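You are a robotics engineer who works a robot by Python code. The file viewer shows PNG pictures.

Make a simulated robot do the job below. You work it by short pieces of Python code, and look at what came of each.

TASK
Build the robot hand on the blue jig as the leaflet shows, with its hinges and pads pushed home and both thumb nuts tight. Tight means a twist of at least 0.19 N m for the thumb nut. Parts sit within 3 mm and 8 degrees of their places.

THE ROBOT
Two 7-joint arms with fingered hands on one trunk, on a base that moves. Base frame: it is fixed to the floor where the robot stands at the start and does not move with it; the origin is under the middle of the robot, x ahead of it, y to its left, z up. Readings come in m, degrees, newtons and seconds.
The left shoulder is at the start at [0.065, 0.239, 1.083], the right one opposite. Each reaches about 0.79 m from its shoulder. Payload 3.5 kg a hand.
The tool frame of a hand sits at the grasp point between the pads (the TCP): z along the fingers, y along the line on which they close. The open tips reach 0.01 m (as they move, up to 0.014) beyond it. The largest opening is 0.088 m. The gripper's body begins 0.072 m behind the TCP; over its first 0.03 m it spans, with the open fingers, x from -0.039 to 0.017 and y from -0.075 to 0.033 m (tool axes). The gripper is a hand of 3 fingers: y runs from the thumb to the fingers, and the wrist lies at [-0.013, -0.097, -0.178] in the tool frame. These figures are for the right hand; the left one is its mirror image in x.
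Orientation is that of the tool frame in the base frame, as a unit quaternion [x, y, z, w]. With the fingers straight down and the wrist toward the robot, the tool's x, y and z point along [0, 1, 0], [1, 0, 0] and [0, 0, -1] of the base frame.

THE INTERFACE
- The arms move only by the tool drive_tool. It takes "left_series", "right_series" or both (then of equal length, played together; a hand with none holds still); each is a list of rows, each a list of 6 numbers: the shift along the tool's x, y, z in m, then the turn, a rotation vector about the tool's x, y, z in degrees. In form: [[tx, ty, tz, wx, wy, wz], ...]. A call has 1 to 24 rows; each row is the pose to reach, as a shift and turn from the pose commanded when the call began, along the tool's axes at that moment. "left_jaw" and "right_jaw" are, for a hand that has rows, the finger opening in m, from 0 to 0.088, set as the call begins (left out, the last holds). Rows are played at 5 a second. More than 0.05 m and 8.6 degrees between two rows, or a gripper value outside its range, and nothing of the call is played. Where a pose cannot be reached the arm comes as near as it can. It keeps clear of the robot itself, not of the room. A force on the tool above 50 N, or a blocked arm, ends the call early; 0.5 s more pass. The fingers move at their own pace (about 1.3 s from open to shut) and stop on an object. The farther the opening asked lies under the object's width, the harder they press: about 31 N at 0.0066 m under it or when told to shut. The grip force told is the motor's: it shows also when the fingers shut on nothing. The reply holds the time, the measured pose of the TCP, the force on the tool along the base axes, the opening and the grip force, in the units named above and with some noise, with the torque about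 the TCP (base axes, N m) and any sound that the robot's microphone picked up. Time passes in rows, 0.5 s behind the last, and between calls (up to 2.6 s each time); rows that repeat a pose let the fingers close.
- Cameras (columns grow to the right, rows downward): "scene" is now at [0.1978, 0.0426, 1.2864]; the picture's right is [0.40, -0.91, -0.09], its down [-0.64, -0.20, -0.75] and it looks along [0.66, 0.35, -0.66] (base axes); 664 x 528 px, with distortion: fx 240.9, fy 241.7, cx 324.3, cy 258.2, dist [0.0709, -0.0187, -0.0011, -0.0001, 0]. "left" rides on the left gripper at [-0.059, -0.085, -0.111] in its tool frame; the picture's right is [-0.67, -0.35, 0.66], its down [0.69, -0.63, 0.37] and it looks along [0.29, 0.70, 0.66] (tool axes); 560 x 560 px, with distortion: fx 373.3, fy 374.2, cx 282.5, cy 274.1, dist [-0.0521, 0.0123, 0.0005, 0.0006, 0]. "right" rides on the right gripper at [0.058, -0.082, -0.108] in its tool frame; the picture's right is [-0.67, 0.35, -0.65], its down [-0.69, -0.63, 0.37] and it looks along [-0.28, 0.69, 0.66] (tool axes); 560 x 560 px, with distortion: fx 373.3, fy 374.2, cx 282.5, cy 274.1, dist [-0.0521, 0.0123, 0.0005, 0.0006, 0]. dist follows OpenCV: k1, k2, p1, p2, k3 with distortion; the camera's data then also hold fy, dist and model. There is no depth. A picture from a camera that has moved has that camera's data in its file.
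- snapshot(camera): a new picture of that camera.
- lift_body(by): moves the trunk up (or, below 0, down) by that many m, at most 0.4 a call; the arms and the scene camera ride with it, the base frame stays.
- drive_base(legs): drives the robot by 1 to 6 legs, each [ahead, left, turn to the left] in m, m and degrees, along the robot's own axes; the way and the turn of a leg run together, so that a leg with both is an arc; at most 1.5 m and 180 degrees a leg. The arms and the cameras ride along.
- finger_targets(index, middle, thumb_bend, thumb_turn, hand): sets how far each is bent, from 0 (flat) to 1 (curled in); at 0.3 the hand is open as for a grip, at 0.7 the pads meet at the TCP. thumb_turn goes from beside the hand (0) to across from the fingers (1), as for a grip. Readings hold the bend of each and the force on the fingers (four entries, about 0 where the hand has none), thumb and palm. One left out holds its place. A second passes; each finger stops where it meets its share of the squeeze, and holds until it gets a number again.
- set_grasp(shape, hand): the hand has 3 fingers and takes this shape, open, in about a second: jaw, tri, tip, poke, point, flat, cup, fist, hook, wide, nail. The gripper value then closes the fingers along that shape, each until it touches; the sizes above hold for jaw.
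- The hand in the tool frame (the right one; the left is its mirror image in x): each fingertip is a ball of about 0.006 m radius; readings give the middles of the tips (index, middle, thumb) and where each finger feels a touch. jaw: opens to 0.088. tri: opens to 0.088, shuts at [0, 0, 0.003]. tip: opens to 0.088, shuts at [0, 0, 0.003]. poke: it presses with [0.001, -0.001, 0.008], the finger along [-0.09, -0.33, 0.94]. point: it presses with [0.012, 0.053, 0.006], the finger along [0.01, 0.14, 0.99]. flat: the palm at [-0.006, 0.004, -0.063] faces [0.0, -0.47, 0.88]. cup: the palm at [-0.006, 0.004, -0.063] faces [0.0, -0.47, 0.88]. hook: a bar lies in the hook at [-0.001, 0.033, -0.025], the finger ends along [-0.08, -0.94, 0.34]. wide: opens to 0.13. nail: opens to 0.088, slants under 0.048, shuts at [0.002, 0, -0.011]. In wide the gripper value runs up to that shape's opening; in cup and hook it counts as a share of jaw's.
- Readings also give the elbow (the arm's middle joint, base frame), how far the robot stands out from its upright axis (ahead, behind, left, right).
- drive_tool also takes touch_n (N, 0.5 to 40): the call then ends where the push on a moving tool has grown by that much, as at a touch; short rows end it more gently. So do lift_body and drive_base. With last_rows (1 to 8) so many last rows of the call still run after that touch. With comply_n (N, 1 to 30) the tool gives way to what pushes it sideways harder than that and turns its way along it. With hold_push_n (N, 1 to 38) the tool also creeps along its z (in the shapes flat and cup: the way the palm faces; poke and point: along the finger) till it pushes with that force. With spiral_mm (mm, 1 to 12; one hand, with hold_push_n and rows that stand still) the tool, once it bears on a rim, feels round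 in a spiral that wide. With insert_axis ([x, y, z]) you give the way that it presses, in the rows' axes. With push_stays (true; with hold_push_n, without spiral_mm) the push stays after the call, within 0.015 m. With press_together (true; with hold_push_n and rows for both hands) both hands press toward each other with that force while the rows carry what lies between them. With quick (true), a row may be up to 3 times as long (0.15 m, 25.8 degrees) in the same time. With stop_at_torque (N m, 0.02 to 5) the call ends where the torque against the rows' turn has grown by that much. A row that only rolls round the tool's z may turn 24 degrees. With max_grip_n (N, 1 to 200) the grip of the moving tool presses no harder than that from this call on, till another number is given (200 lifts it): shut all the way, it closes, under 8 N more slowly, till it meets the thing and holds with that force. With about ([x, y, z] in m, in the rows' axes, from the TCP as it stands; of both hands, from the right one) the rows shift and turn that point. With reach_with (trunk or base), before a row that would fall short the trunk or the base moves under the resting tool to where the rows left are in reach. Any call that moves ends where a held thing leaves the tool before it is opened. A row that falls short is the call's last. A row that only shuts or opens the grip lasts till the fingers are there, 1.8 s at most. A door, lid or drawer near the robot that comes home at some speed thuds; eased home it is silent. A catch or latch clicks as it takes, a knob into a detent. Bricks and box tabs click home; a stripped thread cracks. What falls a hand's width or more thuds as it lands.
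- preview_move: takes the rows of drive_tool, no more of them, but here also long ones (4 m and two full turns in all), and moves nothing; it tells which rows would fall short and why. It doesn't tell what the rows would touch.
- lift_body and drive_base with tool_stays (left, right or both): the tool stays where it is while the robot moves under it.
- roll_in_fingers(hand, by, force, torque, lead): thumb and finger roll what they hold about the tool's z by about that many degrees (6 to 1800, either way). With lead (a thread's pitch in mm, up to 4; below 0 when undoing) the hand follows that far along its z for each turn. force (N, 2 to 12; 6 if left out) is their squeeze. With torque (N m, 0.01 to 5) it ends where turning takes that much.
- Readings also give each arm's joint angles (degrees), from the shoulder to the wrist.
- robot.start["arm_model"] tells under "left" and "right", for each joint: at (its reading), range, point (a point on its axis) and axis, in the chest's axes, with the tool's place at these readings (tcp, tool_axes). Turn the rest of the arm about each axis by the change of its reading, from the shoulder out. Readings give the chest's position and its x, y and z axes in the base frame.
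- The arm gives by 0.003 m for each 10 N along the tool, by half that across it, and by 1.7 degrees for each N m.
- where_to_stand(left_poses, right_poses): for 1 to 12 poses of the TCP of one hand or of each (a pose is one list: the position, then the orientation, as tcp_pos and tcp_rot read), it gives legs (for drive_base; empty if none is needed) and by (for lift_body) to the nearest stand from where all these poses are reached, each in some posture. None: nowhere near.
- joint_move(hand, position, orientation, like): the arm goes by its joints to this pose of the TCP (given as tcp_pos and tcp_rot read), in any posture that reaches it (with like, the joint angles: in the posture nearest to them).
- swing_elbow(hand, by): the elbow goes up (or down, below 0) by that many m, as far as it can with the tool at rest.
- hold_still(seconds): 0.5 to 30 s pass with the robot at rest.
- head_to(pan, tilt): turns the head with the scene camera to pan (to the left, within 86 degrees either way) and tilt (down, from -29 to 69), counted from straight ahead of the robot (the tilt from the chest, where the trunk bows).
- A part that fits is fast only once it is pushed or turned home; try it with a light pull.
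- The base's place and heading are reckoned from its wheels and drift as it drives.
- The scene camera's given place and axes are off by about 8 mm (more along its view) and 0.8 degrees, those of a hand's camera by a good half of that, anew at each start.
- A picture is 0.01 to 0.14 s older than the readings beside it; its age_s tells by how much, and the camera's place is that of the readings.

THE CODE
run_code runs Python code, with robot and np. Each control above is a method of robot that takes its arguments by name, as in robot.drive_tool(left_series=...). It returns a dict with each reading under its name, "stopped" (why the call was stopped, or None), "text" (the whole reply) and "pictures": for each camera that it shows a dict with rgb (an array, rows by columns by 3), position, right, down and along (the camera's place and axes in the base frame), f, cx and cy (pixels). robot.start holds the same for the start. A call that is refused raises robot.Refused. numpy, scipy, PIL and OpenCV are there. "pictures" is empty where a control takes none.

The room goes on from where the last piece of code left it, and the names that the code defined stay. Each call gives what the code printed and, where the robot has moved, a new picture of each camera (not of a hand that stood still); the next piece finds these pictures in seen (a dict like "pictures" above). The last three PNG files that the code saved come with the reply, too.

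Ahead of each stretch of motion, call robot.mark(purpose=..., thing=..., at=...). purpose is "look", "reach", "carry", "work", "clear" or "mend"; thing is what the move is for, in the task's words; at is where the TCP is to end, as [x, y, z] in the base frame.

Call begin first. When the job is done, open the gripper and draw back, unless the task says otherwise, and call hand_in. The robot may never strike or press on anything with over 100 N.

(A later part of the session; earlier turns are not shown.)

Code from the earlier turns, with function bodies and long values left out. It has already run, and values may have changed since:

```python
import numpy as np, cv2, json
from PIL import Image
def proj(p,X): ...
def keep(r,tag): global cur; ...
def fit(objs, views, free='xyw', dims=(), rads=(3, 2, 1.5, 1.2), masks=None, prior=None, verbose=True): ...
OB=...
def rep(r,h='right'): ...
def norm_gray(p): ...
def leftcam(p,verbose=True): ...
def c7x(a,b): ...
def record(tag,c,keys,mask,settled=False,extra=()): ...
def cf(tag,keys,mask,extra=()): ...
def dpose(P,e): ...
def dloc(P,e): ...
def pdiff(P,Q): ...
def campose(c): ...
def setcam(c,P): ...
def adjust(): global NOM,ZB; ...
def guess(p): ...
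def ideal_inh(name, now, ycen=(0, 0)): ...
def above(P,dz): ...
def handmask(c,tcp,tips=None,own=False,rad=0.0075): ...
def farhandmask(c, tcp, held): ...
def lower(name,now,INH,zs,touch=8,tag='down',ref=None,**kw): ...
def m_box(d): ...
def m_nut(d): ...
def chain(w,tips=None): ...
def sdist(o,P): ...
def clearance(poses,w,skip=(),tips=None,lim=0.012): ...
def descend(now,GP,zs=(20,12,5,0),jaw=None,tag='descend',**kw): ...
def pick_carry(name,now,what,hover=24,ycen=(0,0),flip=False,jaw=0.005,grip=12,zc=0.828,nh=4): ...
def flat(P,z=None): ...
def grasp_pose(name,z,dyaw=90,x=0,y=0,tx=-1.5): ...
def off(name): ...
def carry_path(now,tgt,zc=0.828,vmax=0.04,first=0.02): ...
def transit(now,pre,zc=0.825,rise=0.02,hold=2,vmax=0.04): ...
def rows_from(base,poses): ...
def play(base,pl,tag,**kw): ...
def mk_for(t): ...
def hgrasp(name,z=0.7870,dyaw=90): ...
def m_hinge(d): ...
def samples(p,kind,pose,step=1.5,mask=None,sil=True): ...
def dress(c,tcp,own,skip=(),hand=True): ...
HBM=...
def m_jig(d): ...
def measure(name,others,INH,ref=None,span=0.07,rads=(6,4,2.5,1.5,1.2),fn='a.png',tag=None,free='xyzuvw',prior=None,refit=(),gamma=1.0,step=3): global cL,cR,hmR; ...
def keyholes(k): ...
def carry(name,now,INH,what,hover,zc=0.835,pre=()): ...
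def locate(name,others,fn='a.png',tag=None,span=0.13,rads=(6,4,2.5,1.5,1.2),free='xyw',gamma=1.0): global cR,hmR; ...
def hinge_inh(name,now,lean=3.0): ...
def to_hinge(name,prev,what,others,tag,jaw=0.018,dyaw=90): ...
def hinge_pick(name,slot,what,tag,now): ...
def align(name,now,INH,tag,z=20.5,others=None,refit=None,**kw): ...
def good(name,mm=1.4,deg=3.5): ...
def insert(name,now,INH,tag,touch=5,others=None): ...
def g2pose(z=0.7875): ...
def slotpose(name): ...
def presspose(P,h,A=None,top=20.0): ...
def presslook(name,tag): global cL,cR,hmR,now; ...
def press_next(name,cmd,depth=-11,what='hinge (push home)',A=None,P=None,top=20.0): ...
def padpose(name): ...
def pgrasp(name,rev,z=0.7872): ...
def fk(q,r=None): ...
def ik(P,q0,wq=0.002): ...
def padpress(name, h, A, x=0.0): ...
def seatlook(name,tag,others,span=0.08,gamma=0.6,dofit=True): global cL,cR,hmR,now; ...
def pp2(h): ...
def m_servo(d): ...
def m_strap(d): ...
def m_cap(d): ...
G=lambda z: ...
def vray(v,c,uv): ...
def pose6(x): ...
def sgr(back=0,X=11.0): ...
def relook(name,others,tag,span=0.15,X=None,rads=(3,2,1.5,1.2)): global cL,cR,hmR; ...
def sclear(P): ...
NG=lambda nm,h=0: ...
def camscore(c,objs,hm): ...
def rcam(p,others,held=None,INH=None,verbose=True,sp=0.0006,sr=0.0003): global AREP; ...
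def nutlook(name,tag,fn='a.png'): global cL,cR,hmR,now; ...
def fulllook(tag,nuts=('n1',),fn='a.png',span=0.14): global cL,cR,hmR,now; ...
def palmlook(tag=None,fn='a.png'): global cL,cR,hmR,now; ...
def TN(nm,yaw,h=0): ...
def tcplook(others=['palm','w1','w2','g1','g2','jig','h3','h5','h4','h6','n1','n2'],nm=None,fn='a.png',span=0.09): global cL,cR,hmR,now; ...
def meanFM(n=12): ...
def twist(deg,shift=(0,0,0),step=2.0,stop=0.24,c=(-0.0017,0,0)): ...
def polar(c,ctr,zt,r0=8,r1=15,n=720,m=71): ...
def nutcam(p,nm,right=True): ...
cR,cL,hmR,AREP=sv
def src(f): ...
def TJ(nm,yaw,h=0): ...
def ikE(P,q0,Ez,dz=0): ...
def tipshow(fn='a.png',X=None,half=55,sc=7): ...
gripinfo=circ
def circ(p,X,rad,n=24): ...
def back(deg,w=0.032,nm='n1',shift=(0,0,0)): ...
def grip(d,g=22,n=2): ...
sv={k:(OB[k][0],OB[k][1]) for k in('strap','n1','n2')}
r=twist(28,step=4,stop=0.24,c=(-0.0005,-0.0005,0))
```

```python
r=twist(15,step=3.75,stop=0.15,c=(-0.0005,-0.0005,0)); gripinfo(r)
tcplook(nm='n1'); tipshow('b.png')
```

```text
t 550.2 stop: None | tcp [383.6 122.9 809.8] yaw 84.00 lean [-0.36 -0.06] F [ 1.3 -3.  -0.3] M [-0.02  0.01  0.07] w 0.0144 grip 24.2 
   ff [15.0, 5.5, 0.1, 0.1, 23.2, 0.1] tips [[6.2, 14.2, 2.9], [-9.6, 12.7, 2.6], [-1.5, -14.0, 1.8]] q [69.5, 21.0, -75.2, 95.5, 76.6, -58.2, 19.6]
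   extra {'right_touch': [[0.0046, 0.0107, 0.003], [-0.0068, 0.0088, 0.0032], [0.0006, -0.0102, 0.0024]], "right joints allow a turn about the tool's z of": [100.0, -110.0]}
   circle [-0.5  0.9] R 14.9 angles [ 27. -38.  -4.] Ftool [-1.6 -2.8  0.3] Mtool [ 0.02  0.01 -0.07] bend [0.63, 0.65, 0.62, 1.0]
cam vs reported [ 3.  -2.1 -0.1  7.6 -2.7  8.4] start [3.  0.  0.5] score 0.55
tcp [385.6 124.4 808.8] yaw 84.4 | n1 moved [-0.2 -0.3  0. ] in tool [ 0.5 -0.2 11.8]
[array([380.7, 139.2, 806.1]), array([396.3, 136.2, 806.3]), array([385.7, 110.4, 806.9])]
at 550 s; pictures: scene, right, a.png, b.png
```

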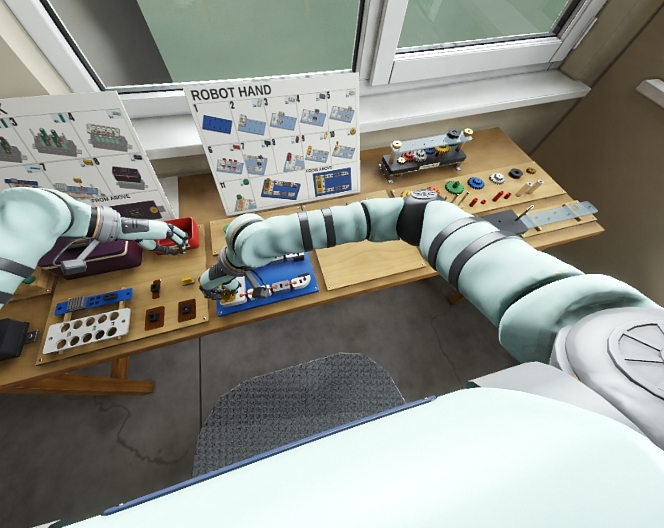

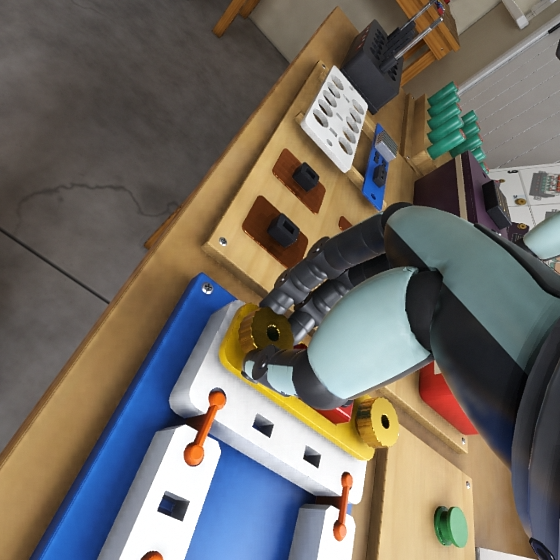

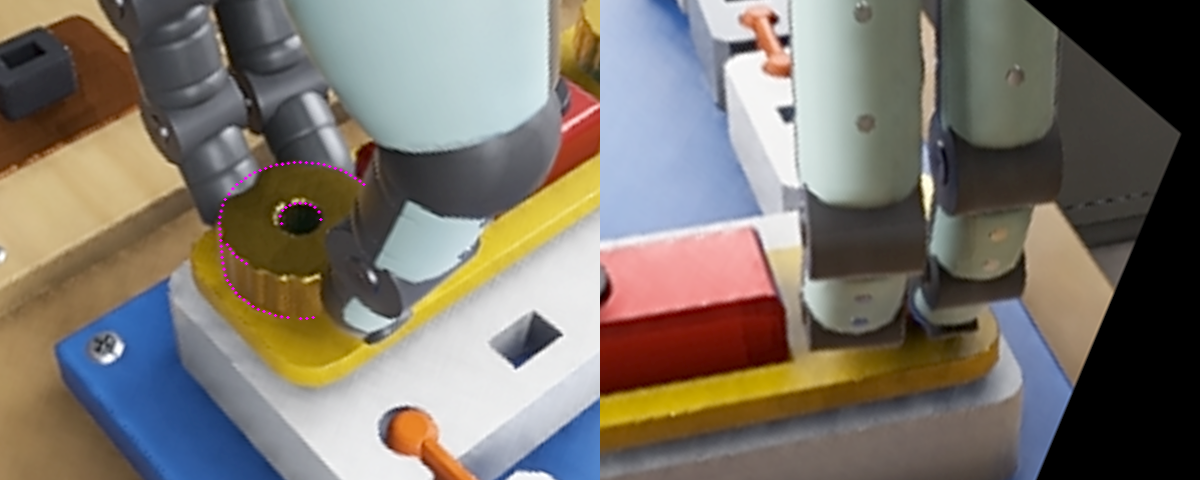

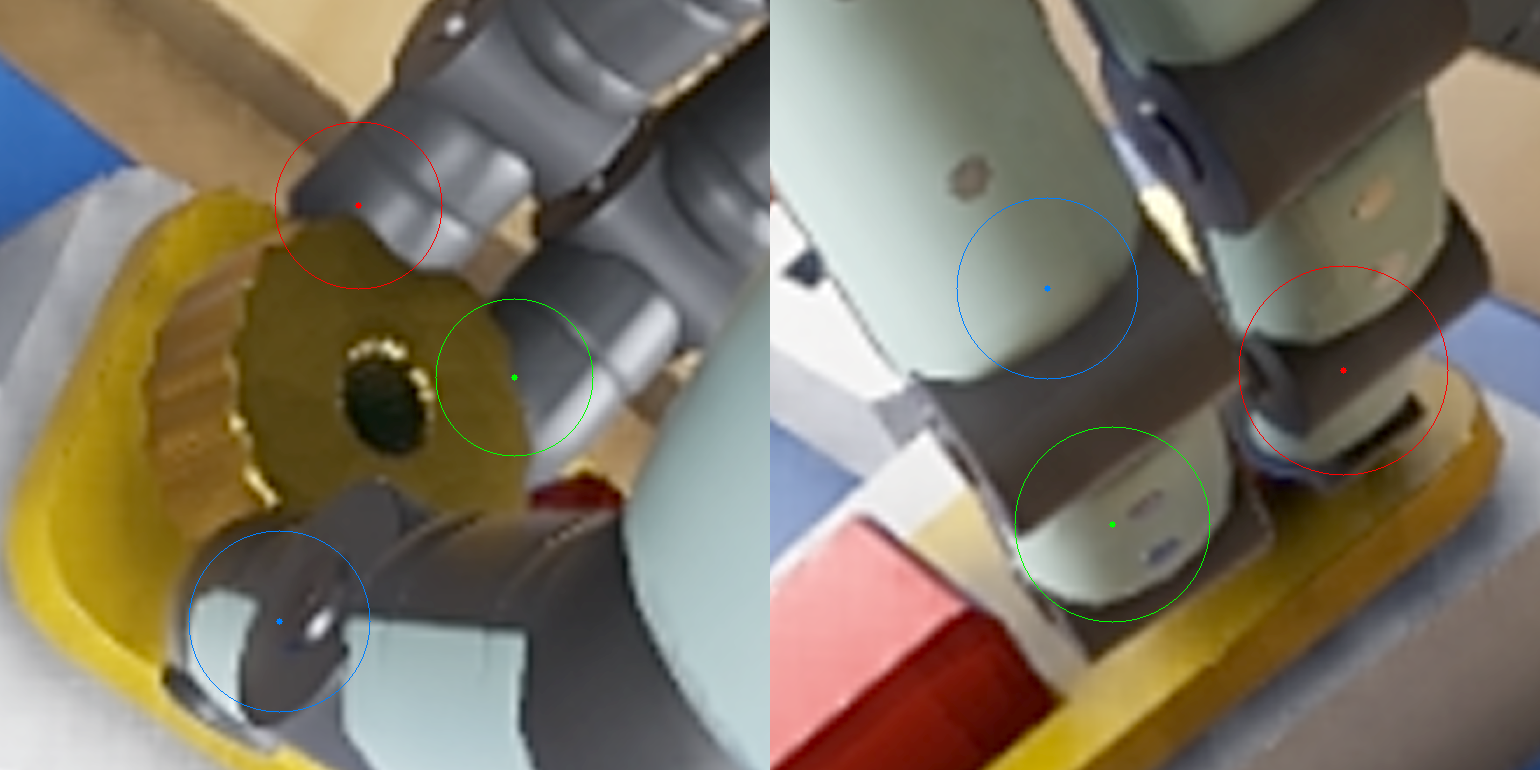

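```python
def flutes(c,nm,ctr=None):
    ctr=OB[nm][1][0] if ctr is None else ctr
    th=np.radians(np.arange(720)*0.5); zz=np.linspace(0.0150,0.0040,44)
    X=np.stack([ctr[0]+0.0117*np.cos(th)+0*zz[:,None],ctr[1]+0.0117*np.sin(th)+0*zz[:,None],ctr[2]+zz[:,None]+0*th],-1).reshape(-1,3)
    uv=proj(c,X).astype(np.float32); return cv2.remap(c['rgb'],uv[:,0].reshape(44,720),uv[:,1].reshape(44,720),cv2.INTER_CUBIC)
def flshow(cs,nm,a0,a1,fn='c.png'):
    ims=[]
    for c in cs:
        o=['nut',OB[nm][1]]; fit([o],[c],'xy',masks=[HBM],rads=(3,2,1.5),verbose=False)
        f=np.vstack([polar(c,o[1][0],o[1][0][2]+0.0138,9.5,14,720,30)[::-1],flutes(c,nm,o[1][0])]); f=np.roll(f,-int(a0*2),1)[:,:int((a1-a0)*2)]
        f=cv2.resize((255*(f/255.)**0.6).astype(np.uint8),None,fx=6,fy=3,interpolation=cv2.INTER_CUBIC)
        for a in range(0,a1-a0,18): cv2.line(f,(a*12,0),(a*12,10),(255,0,255),2)
        ims.append(f)
    Image.fromarray(np.vstack(ims)).save(fn)
cA=cR
r=twist(9,step=3,stop=0.16,c=(-0.0005,-0.0005,0)); gripinfo(r)
tcplook(nm='n1'); flshow([cA,cR],'n1',140,260)
```

```text
t 551.2 stop: None | tcp [383.6 122.7 809.6] yaw 74.94 lean [-0.42  0.22] F [ 1.3 -4.2  1.7] M [ 0.01 -0.02  0.09] w 0.0145 grip 23.6 
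   ff [15.0, 4.9, 0.1, 0.0, 23.7, 0.1] tips [[6.2, 14.2, 2.9], [-9.1, 10.4, 3.5], [0.1, -14.1, 2.4]] q [67.7, 20.8, -74.6, 98.4, 67.7, -61.7, 34.5]
   extra {'right_touch': [[0.0052, 0.0108, 0.0031], [-0.0066, 0.0079, 0.0036], [0.0008, -0.0095, 0.0019]], "right joints allow a turn about the tool's z of": [90.0, -110.0]}
   circle [1.5 0.4] R 14.6 angles [ 19. -47.  -6.] Ftool [-2.3 -3.7 -1.7] Mtool [-0.01 -0.02 -0.09] bend [0.63, 0.66, 0.62, 1.0]
cam vs reported [ 3.1 -2.6 -1.1  5.7 -1.1  9.7] start [ 2.  -1.   0.5] score 0.59
tcp [385.7 124.3 808.8] yaw 75.5 | n1 moved [-0.1 -0.5  0. ] in tool [ 0.5 -0.3 11.7]
at 551 s; pictures: scene, right, a.png, c.png
```

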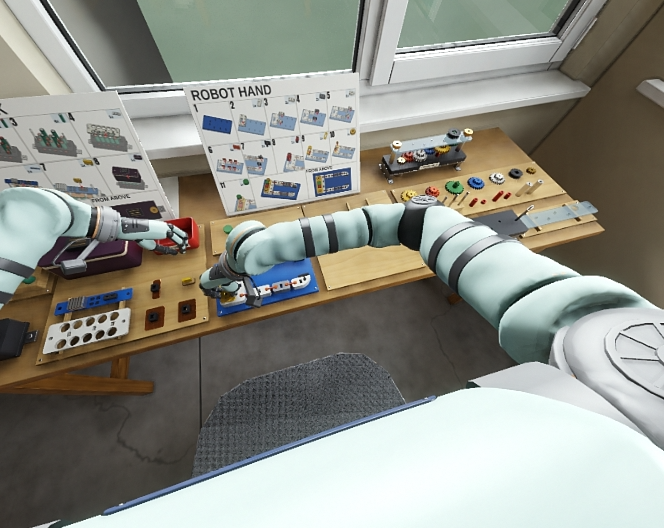

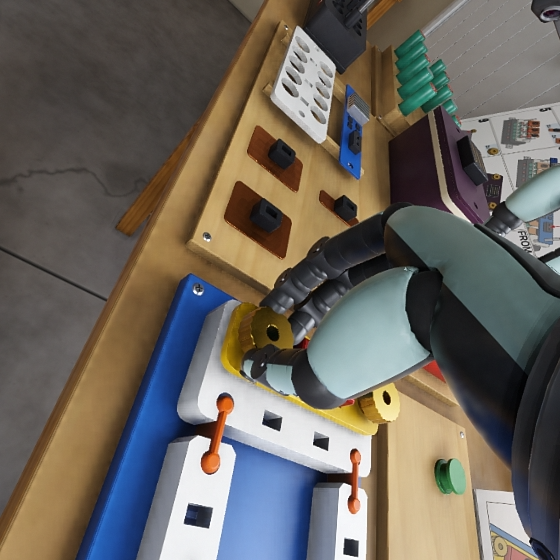

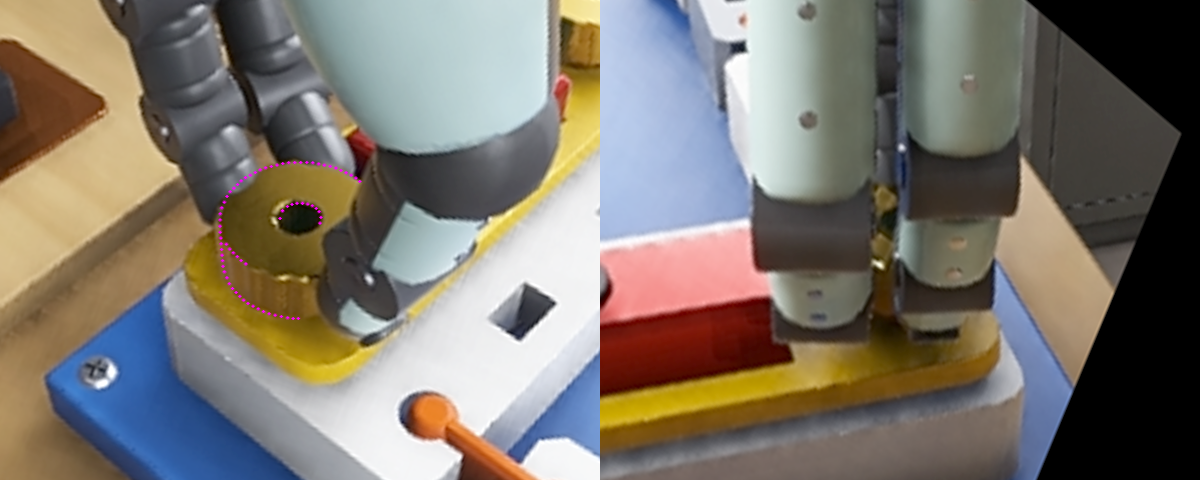

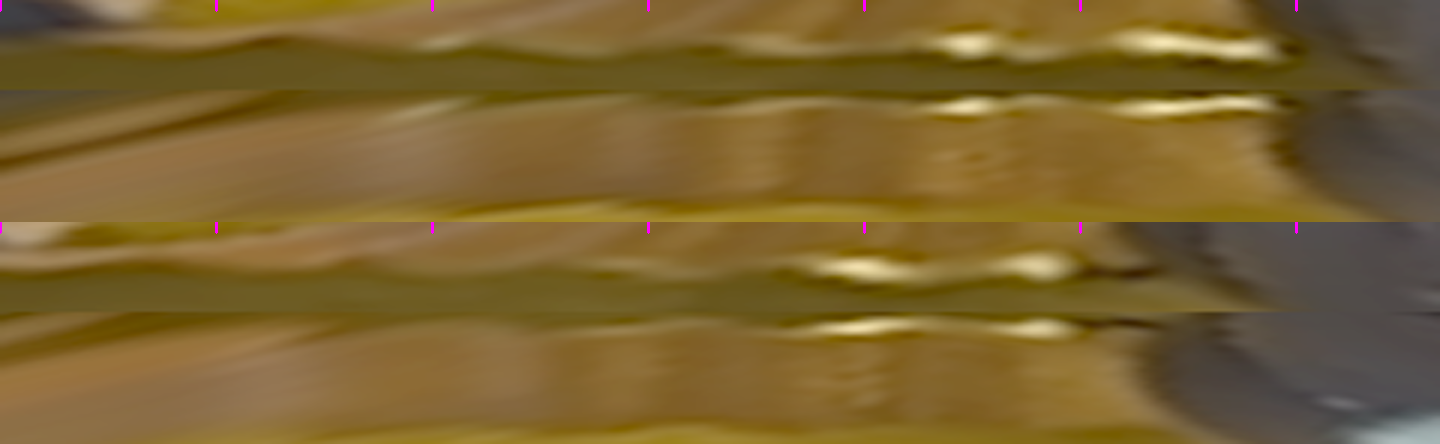

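```python
r=back(52,shift=(-0.3,-0.6,0))
```

```text
t 554.1 stop: None | tcp [384.8 124.1 810.3] yaw 127.06 lean [0.04 0.36] F [-0.6  0.1 -0.5] M [-0.01 -0.02  0.03] w 0.0332 grip 0.0 
   ff [0.1, 0.0, 0.1, 0.0, 0.0, 0.0] tips [[5.9, 21.6, 3.1], [-9.1, 22.3, 3.7], [-0.6, -23.3, 2.1]] q [73.5, 13.5, -72.2, 74.9, 119.0, -74.8, -41.1]
   extra {"right joints allow a turn about the tool's z of": [150.0, -60.0]}
cam vs reported [  0.2   1.1  -0.6  -2.8 -14.3  -0.8] start [2.  0.  0.5] score 0.50
tcp [386.1 125.2 808.5] yaw 127.0 | n1 moved [-0.1 -0.1  0. ] in tool [ 1.4  0.1 11.4]
at 554 s; pictures: scene, right, a.png
```

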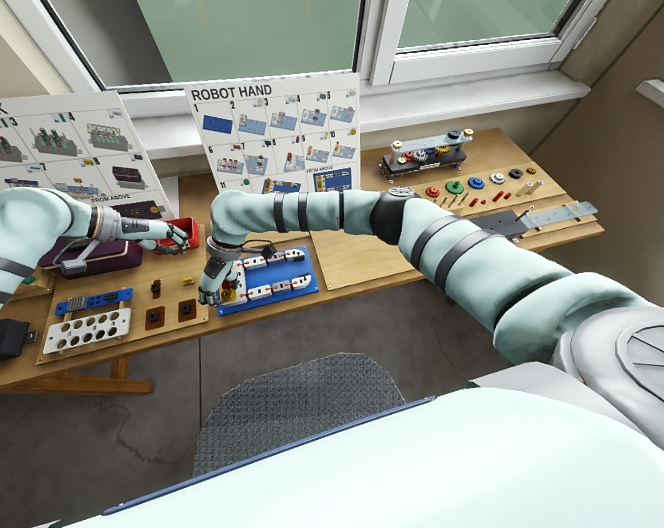

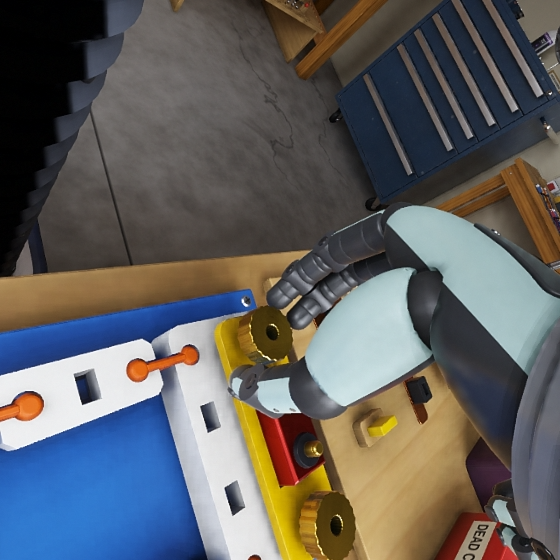

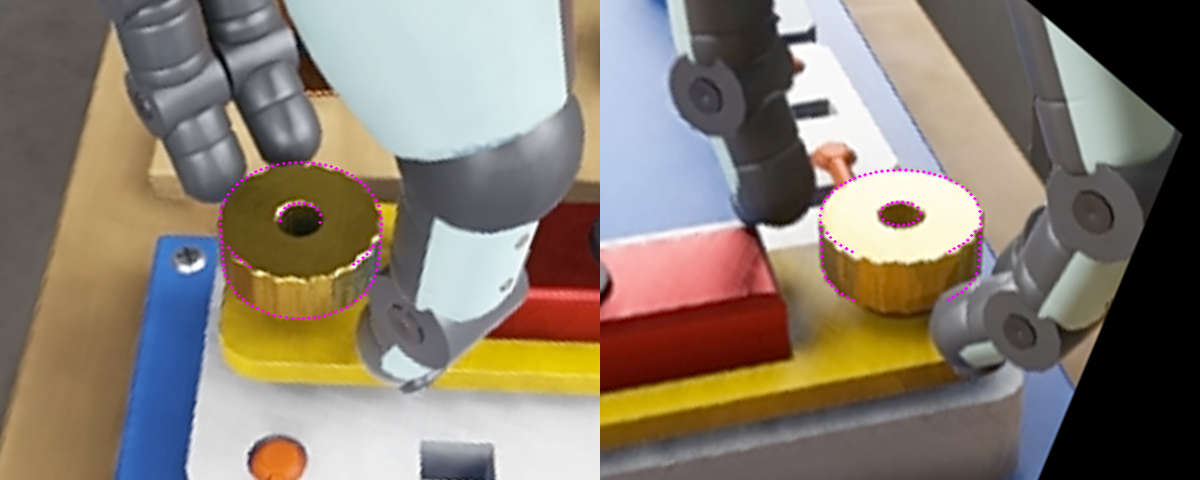

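```python
r=grip((1.5,0.3,-0.4),g=25)
r=twist(30,step=4.3,stop=0.24,c=(0,0,0)); gripinfo(r)
tcplook(nm='n1'); tipshow('b.png')
```

```text
t 554.9 stop: None | tcp [383.9 122.6 810.4] yaw 126.80 lean [0.06 0.25] F [-0.5  0.2  0.4] M [ 0.04  0.01 -0.02] w 0.021 grip 0.1 
   ff [1.0, 0.1, 0.1, 0.0, 0.7, 0.0] tips [[5.0, 16.6, 3.1], [-8.3, 14.7, 3.1], [1.1, -16.2, 2.1]] q [73.4, 13.7, -72.3, 75.4, 118.7, -74.5, -40.7]
   extra {'right_touch': [[0.0051, 0.0111, 0.0035], None, [-0.0003, -0.0112, 0.0021]], "right joints allow a turn about the tool's z of": [150.0, -60.0]}
   circle [0.5 0.5] R 16.7 angles [ 16. -32.   2.] Ftool [ 0.2  0.4 -0.4] Mtool [-0.04 -0.02  0.02] bend [0.61, 0.62, 0.61, 1.0]
t 556.8 stop: None | tcp [384.3 122.6 810. ] yaw 97.04 lean [-0.22  0.13] F [ 2.6 -0.1  0.6] M [ 0.02 -0.03  0.09] w 0.014 grip 25.1 
   ff [17.4, 7.8, 0.0, 0.0, 23.3, 0.0] tips [[4.1, 14.5, 3.1], [-8.8, 11.3, 2.0], [-1.5, -13.6, 1.7]] q [72.4, 20.7, -76.8, 90.7, 91.5, -55.7, -2.5]
   extra {'right_touch': [[0.0027, 0.0116, 0.0024], [-0.0078, 0.0082, 0.0022], [-0.0012, -0.0094, 0.0017]], "right joints allow a turn about the tool's z of": [120.0, -90.0]}
   circle [0.7 0.6] R 14.3 angles [ 14. -42.  -9.] Ftool [-2.6 -0.4 -0.6] Mtool [-0.02 -0.03 -0.09] bend [0.63, 0.66, 0.63, 1.0]
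cam vs reported [ 1.6 -0.1 -0.6  4.  -4.4  3.9] start [2.  1.  0.5] score 0.52
tcp [385.3 124.8 807.9] yaw 97.2 | n1 moved [-0.3 -0.6  0. ] in tool [ 0.5 -0.7 10.8]
[array([379.4, 138.7, 804.9]), array([392.6, 137.1, 806. ]), array([388.5, 111.5, 806.1])]
at 557 s; pictures: scene, right, a.png, b.png
```

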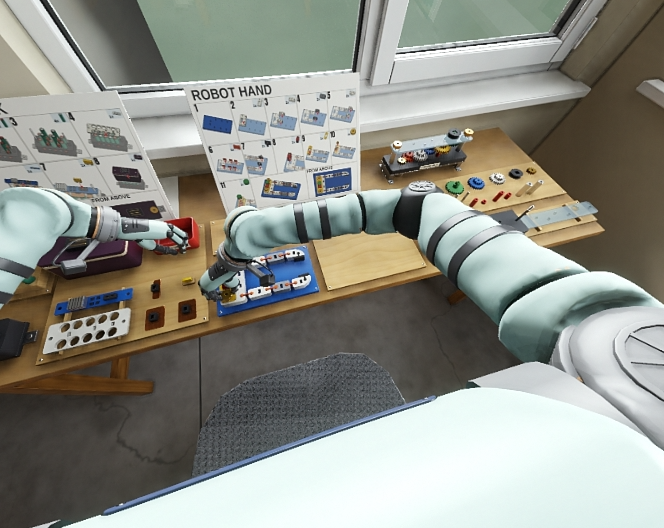

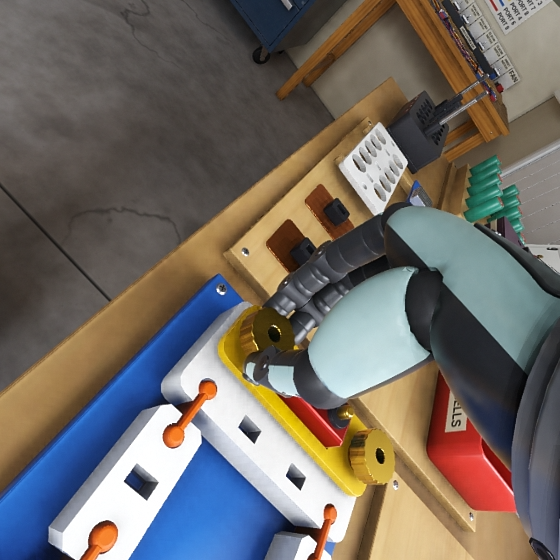

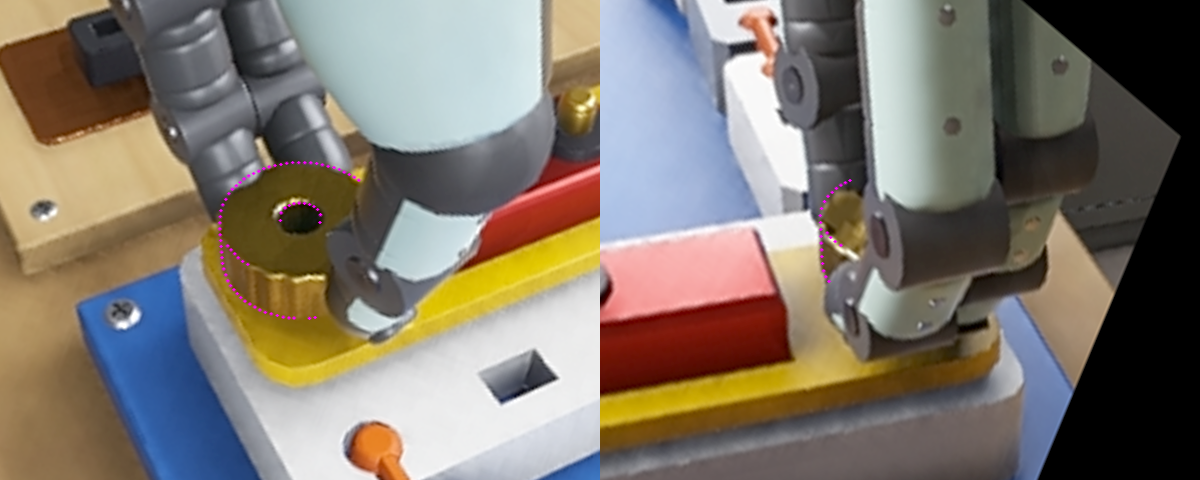

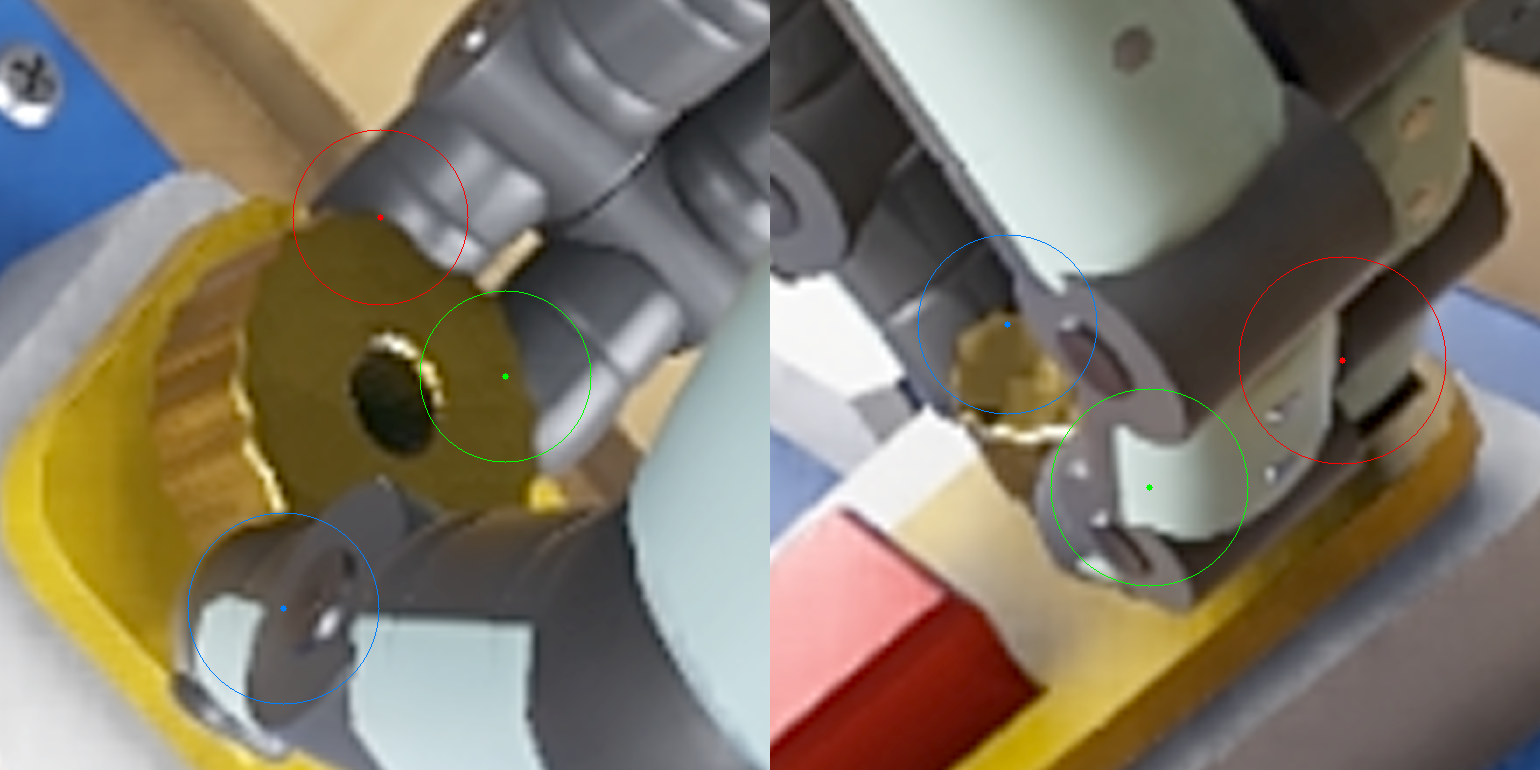

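```python
r=twist(25,step=4.2,stop=0.16,c=(0,0,0),shift=(-0.4,0,0)); gripinfo(r)
if not r['stopped']:
    r=back(55)
    sv={k:(OB[k][0],OB[k][1]) for k in('strap','n1','n2')}
    fulllook('144',nuts=('n1','n2'),fn='b.png')
    for k in sv: OB[k][1]=sv[k][1]
```

```text
t 558.3 stop: None | tcp [383.9 122.1 810. ] yaw 71.96 lean [-0.08  0.14] F [ 3.3  0.2 -0.6] M [ 0.02 -0.04  0.12] w 0.0141 grip 25.7 
   ff [17.4, 8.5, 0.0, 0.0, 23.3, 0.0] tips [[4.1, 14.5, 3.1], [-9.6, 12.4, 1.7], [-1.9, -13.4, 2.4]] q [69.0, 21.3, -76.7, 99.7, 64.7, -61.4, 40.9]
   extra {'right_touch': [[0.0034, 0.0128, 0.0032], [-0.0089, 0.0086, 0.0018], [-0.0015, -0.011, 0.0028]], "right joints allow a turn about the tool's z of": [90.0, -120.0]}
   circle [-0.8  1. ] R 14.4 angles [ 20. -37.  -4.] Ftool [-3.1  1.2  0.6] Mtool [-0.03 -0.03 -0.12] bend [0.63, 0.66, 0.63, 1.0]
t 561.1 stop: None | tcp [382.3 122.5 809.5] yaw 126.80 lean [0.04 0.36] F [ 0.4 -0.6  0. ] M [-0.04 -0.02  0.01] w 0.0324 grip 0.0 
   ff [0.0, 0.1, 0.0, 0.1, 0.1, 0.1] tips [[4.8, 22.0, 3.5], [-9.8, 22.2, 2.7], [0.2, -23.1, 2.3]] q [74.3, 14.2, -73.8, 75.7, 119.5, -73.0, -41.2]
   extra {"right joints allow a turn about the tool's z of": [150.0, -70.0]}
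cam vs reported [  0.4   0.8  -0.8  -0.  -10.   -3.7] start [2.  0.  0.5] score 0.52
tcp [384.  123.8 808. ] yaw 126.6 | n1 moved [ 0.  -0.3  0. ] in tool [-1.2 -0.2 11. ]
cam vs reported [ -0.6   0.8  -0.9  -0.2 -16.3  -5.5] start [ 2.   1.  -1.5] score 0.56
tcp [383.89 123.77 807.9 ] yaw -143.49 lean(x,y) [1.04 0.2 ]
strap off [-0.08  0.46 -0.24] yaw -0.61 lean(x,y) [-0.2   0.53] top at studs [np.float64(-0.23), np.float64(0.04)]
n1 off [-0.29 -0.16 -0.37] yaw -0.01 lean(x,y) [0.89 0.92] in tool [-0.9 -0.1 11.2]
n2 off [ 0.18 -0.51 -0.04] yaw 0.00 lean(x,y) [-0.94  0.21] in tool [-66.1 -47.2  12.4]
at 561 s; pictures: scene, right, a.png, b.png
```

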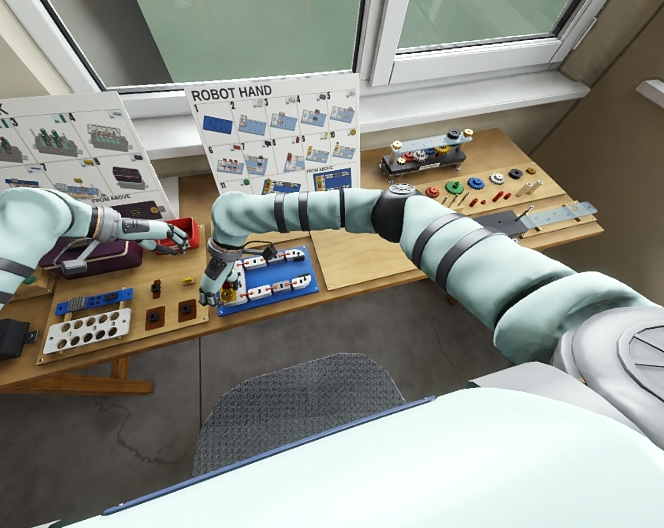

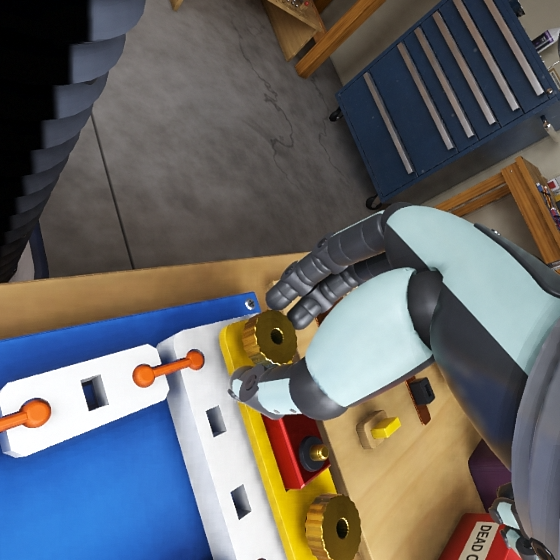

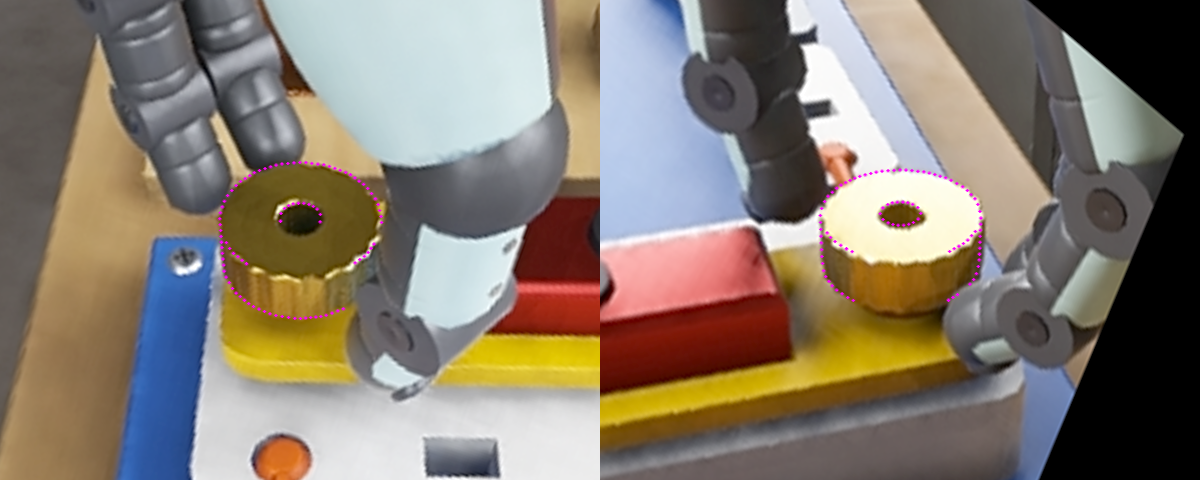

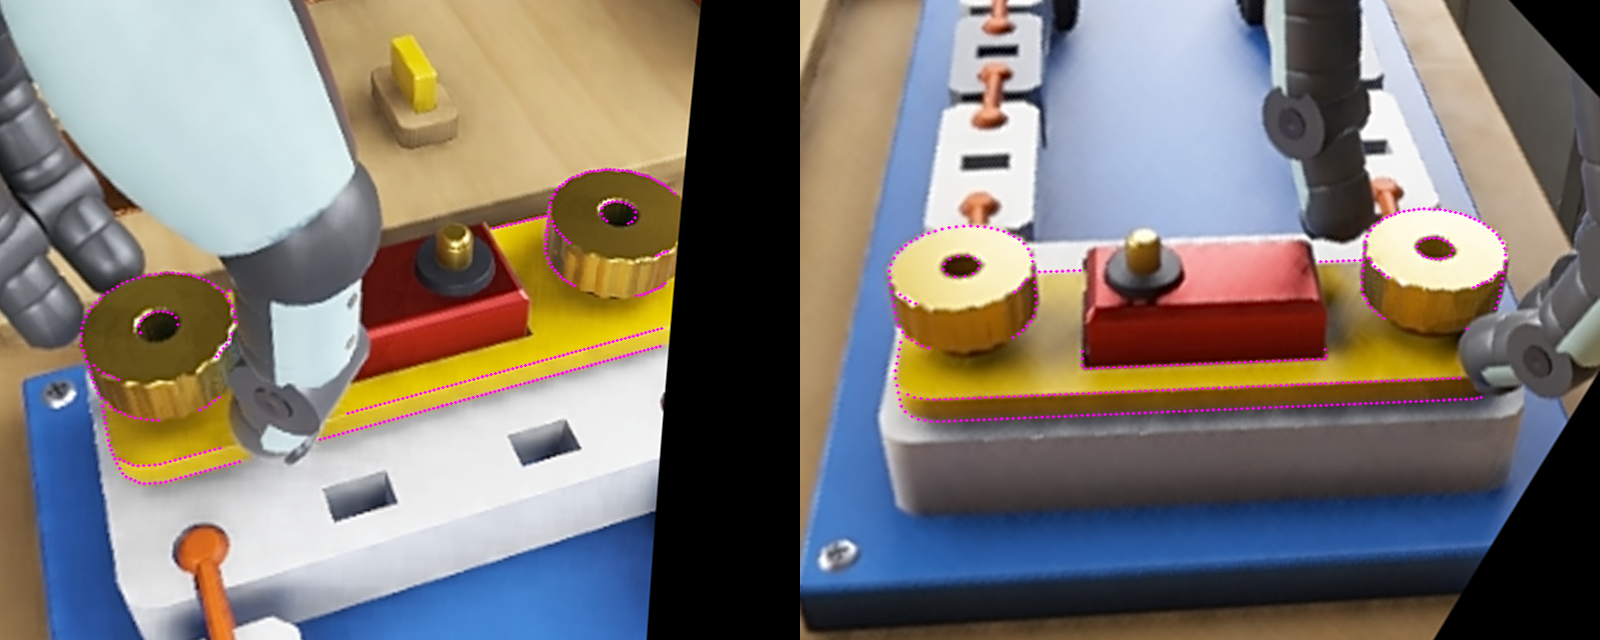

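```python
r=grip((-0.9,0.0,-1.0),g=26)
r=twist(30,step=4.3,stop=0.24,c=(0,0,0)); gripinfo(r)
tcplook(nm='n1'); tipshow('b.png')
```

```text
t 561.9 stop: None | tcp [383.3 123.3 809.7] yaw 126.80 lean [0.06 0.25] F [-0.4 -0.9 -0.1] M [-0.01  0.02 -0.01] w 0.0209 grip 0.1 
   ff [0.3, 0.0, 0.0, 0.0, 0.6, 0.0] tips [[4.5, 17.3, 3.0], [-10.2, 14.5, 2.9], [-0.7, -15.6, 1.6]] q [74.4, 14.0, -73.7, 75.3, 119.7, -73.2, -41.3]
   extra {'right_touch': [None, None, [0.0007, -0.0109, 0.0017]], "right joints allow a turn about the tool's z of": [150.0, -60.0]}
   circle [-0.   1.2] R 16.8 angles [ 16. -37.  -2.] Ftool [ 0.9 -0.5  0.1] Mtool [-0.01  0.02  0.01] bend [0.6, 0.62, 0.61, 1.0]
t 563.7 stop: None | tcp [383.7 122.9 810.1] yaw 97.15 lean [-0.22  0.13] F [ 1.7  0.4 -0.5] M [0.03 0.01 0.09] w 0.0128 grip 26.3 
   ff [18.0, 8.3, 0.1, 0.1, 22.9, 0.0] tips [[6.0, 14.0, 3.3], [-10.2, 11.0, 1.2], [-3.9, -12.9, 1.9]] q [74.1, 21.1, -78.6, 90.6, 92.5, -53.8, -3.0]
   extra {'right_touch': [[0.0048, 0.0126, 0.0027], [-0.007, 0.0096, 0.0017], [-0.0008, -0.0085, 0.0016]], "right joints allow a turn about the tool's z of": [120.0, -90.0]}
   circle [0.  0.9] R 14.4 angles [ 24. -45. -16.] Ftool [-1.8  0.2  0.5] Mtool [-0.03  0.01 -0.09] bend [0.63, 0.66, 0.63, 1.0]
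cam vs reported [ 2.5 -0.  -1.1  4.  -4.2  4.3] start [ 3.   1.  -1.5] score 0.48
tcp [385.9 124.2 809. ] yaw 97.5 | n1 moved [-0.3 -0.3  0. ] in tool [ 1.   0.3 11.9]
[array([378.2, 137.3, 805.8]), array([394.6, 136.4, 807.9]), array([391.5, 111.9, 807.1])]
at 564 s; pictures: scene, right, a.png, b.png
```

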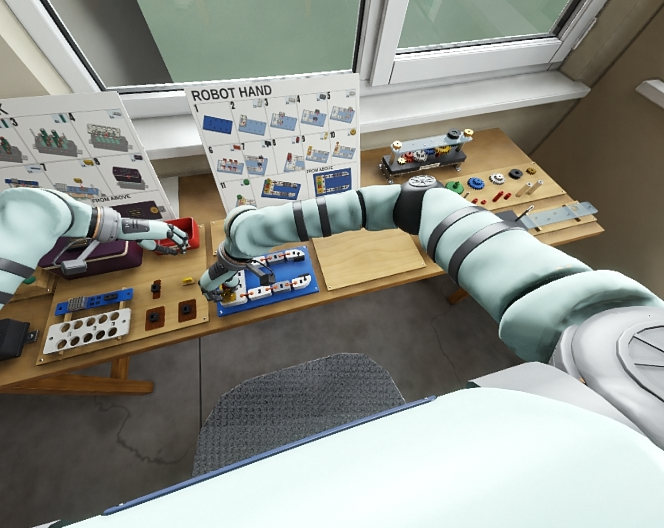

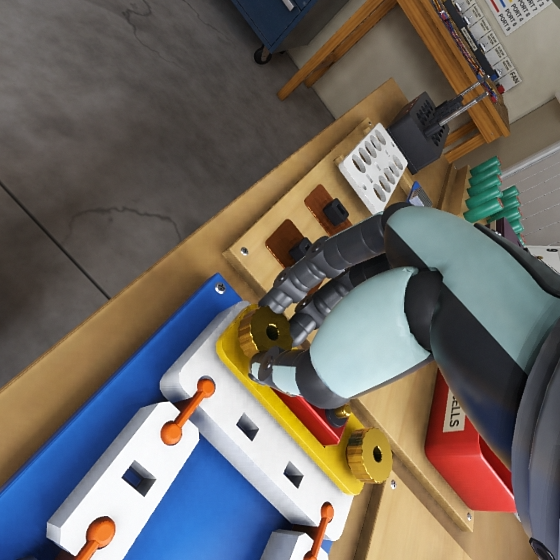

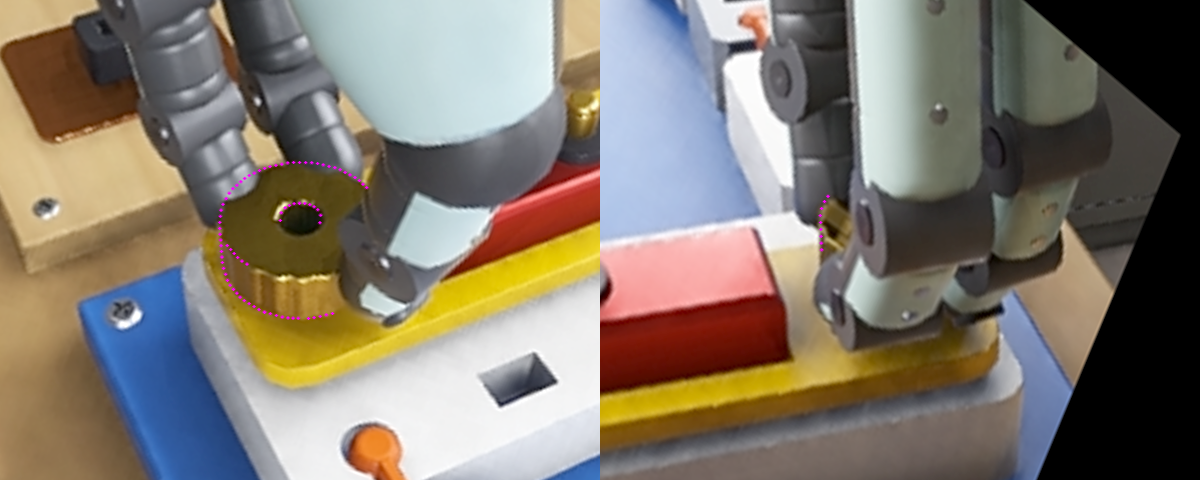

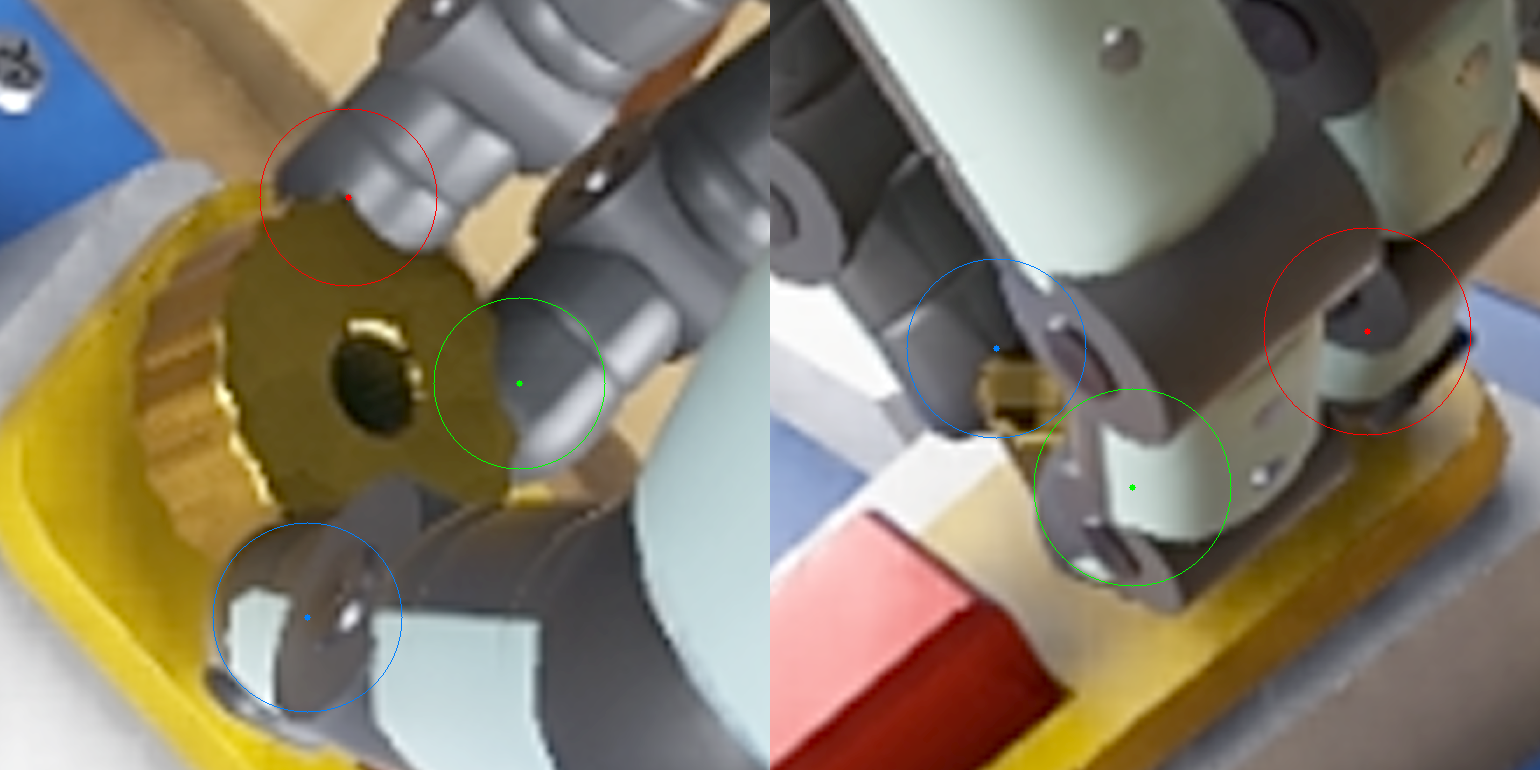

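```python
cA=cR
r=keep(robot.finger_targets(thumb_turn=0.97,hand='right'),'thumb on'); rep(r); gripinfo(r)
tcplook(nm='n1'); tipshow('b.png'); flshow([cA,cR],'n1',160,280)
```

```text
t 564.6 stop: None | tcp [388.  122.1 809.5] yaw 97.15 lean [-0.11  0.01] F [ 9.5 -3.6 -0.7] M [0.04 0.   0.18] w 0.0137 grip 22.7 
   ff [16.2, 8.7, 0.1, 0.0, 20.9, 0.0] tips [[5.6, 17.0, 3.5], [-9.0, 8.2, 1.1], [6.3, -12.0, 2.2]] q [74.2, 21.2, -78.5, 90.5, 92.6, -53.9, -3.3]
   extra {'left_mean force': [0.02, -0.28, 0.11], 'right_mean force': [6.46, 0.8, -0.45], 'right_touch': [[0.0044, 0.0138, 0.0037], [-0.0059, 0.0075, 0.0037], [0.0067, -0.0085, 0.0021]]}
   circle [4.4 2.5] R 14.6 angles [  5. -67.   7.] Ftool [-9.  -4.8  0.7] Mtool [-0.04 -0.   -0.18] bend [0.6, 0.7, 0.63, 0.98]
cam vs reported [ 3.5  0.6 -0.1 -3.8  5.8 -5.1] start [ 3.   0.  -1.5] score 0.47
tcp [389.6 122.8 808.8] yaw 97.0 | n1 moved [-0.5 -0.3  0. ] in tool [ 4.6  2.1 11.7]
[array([382. , 139. , 805.3]), array([397.5, 132.1, 807.6]), array([384.8, 110.2, 806.7])]
at 565 s; pictures: scene, right, a.png, b.png, c.png
```

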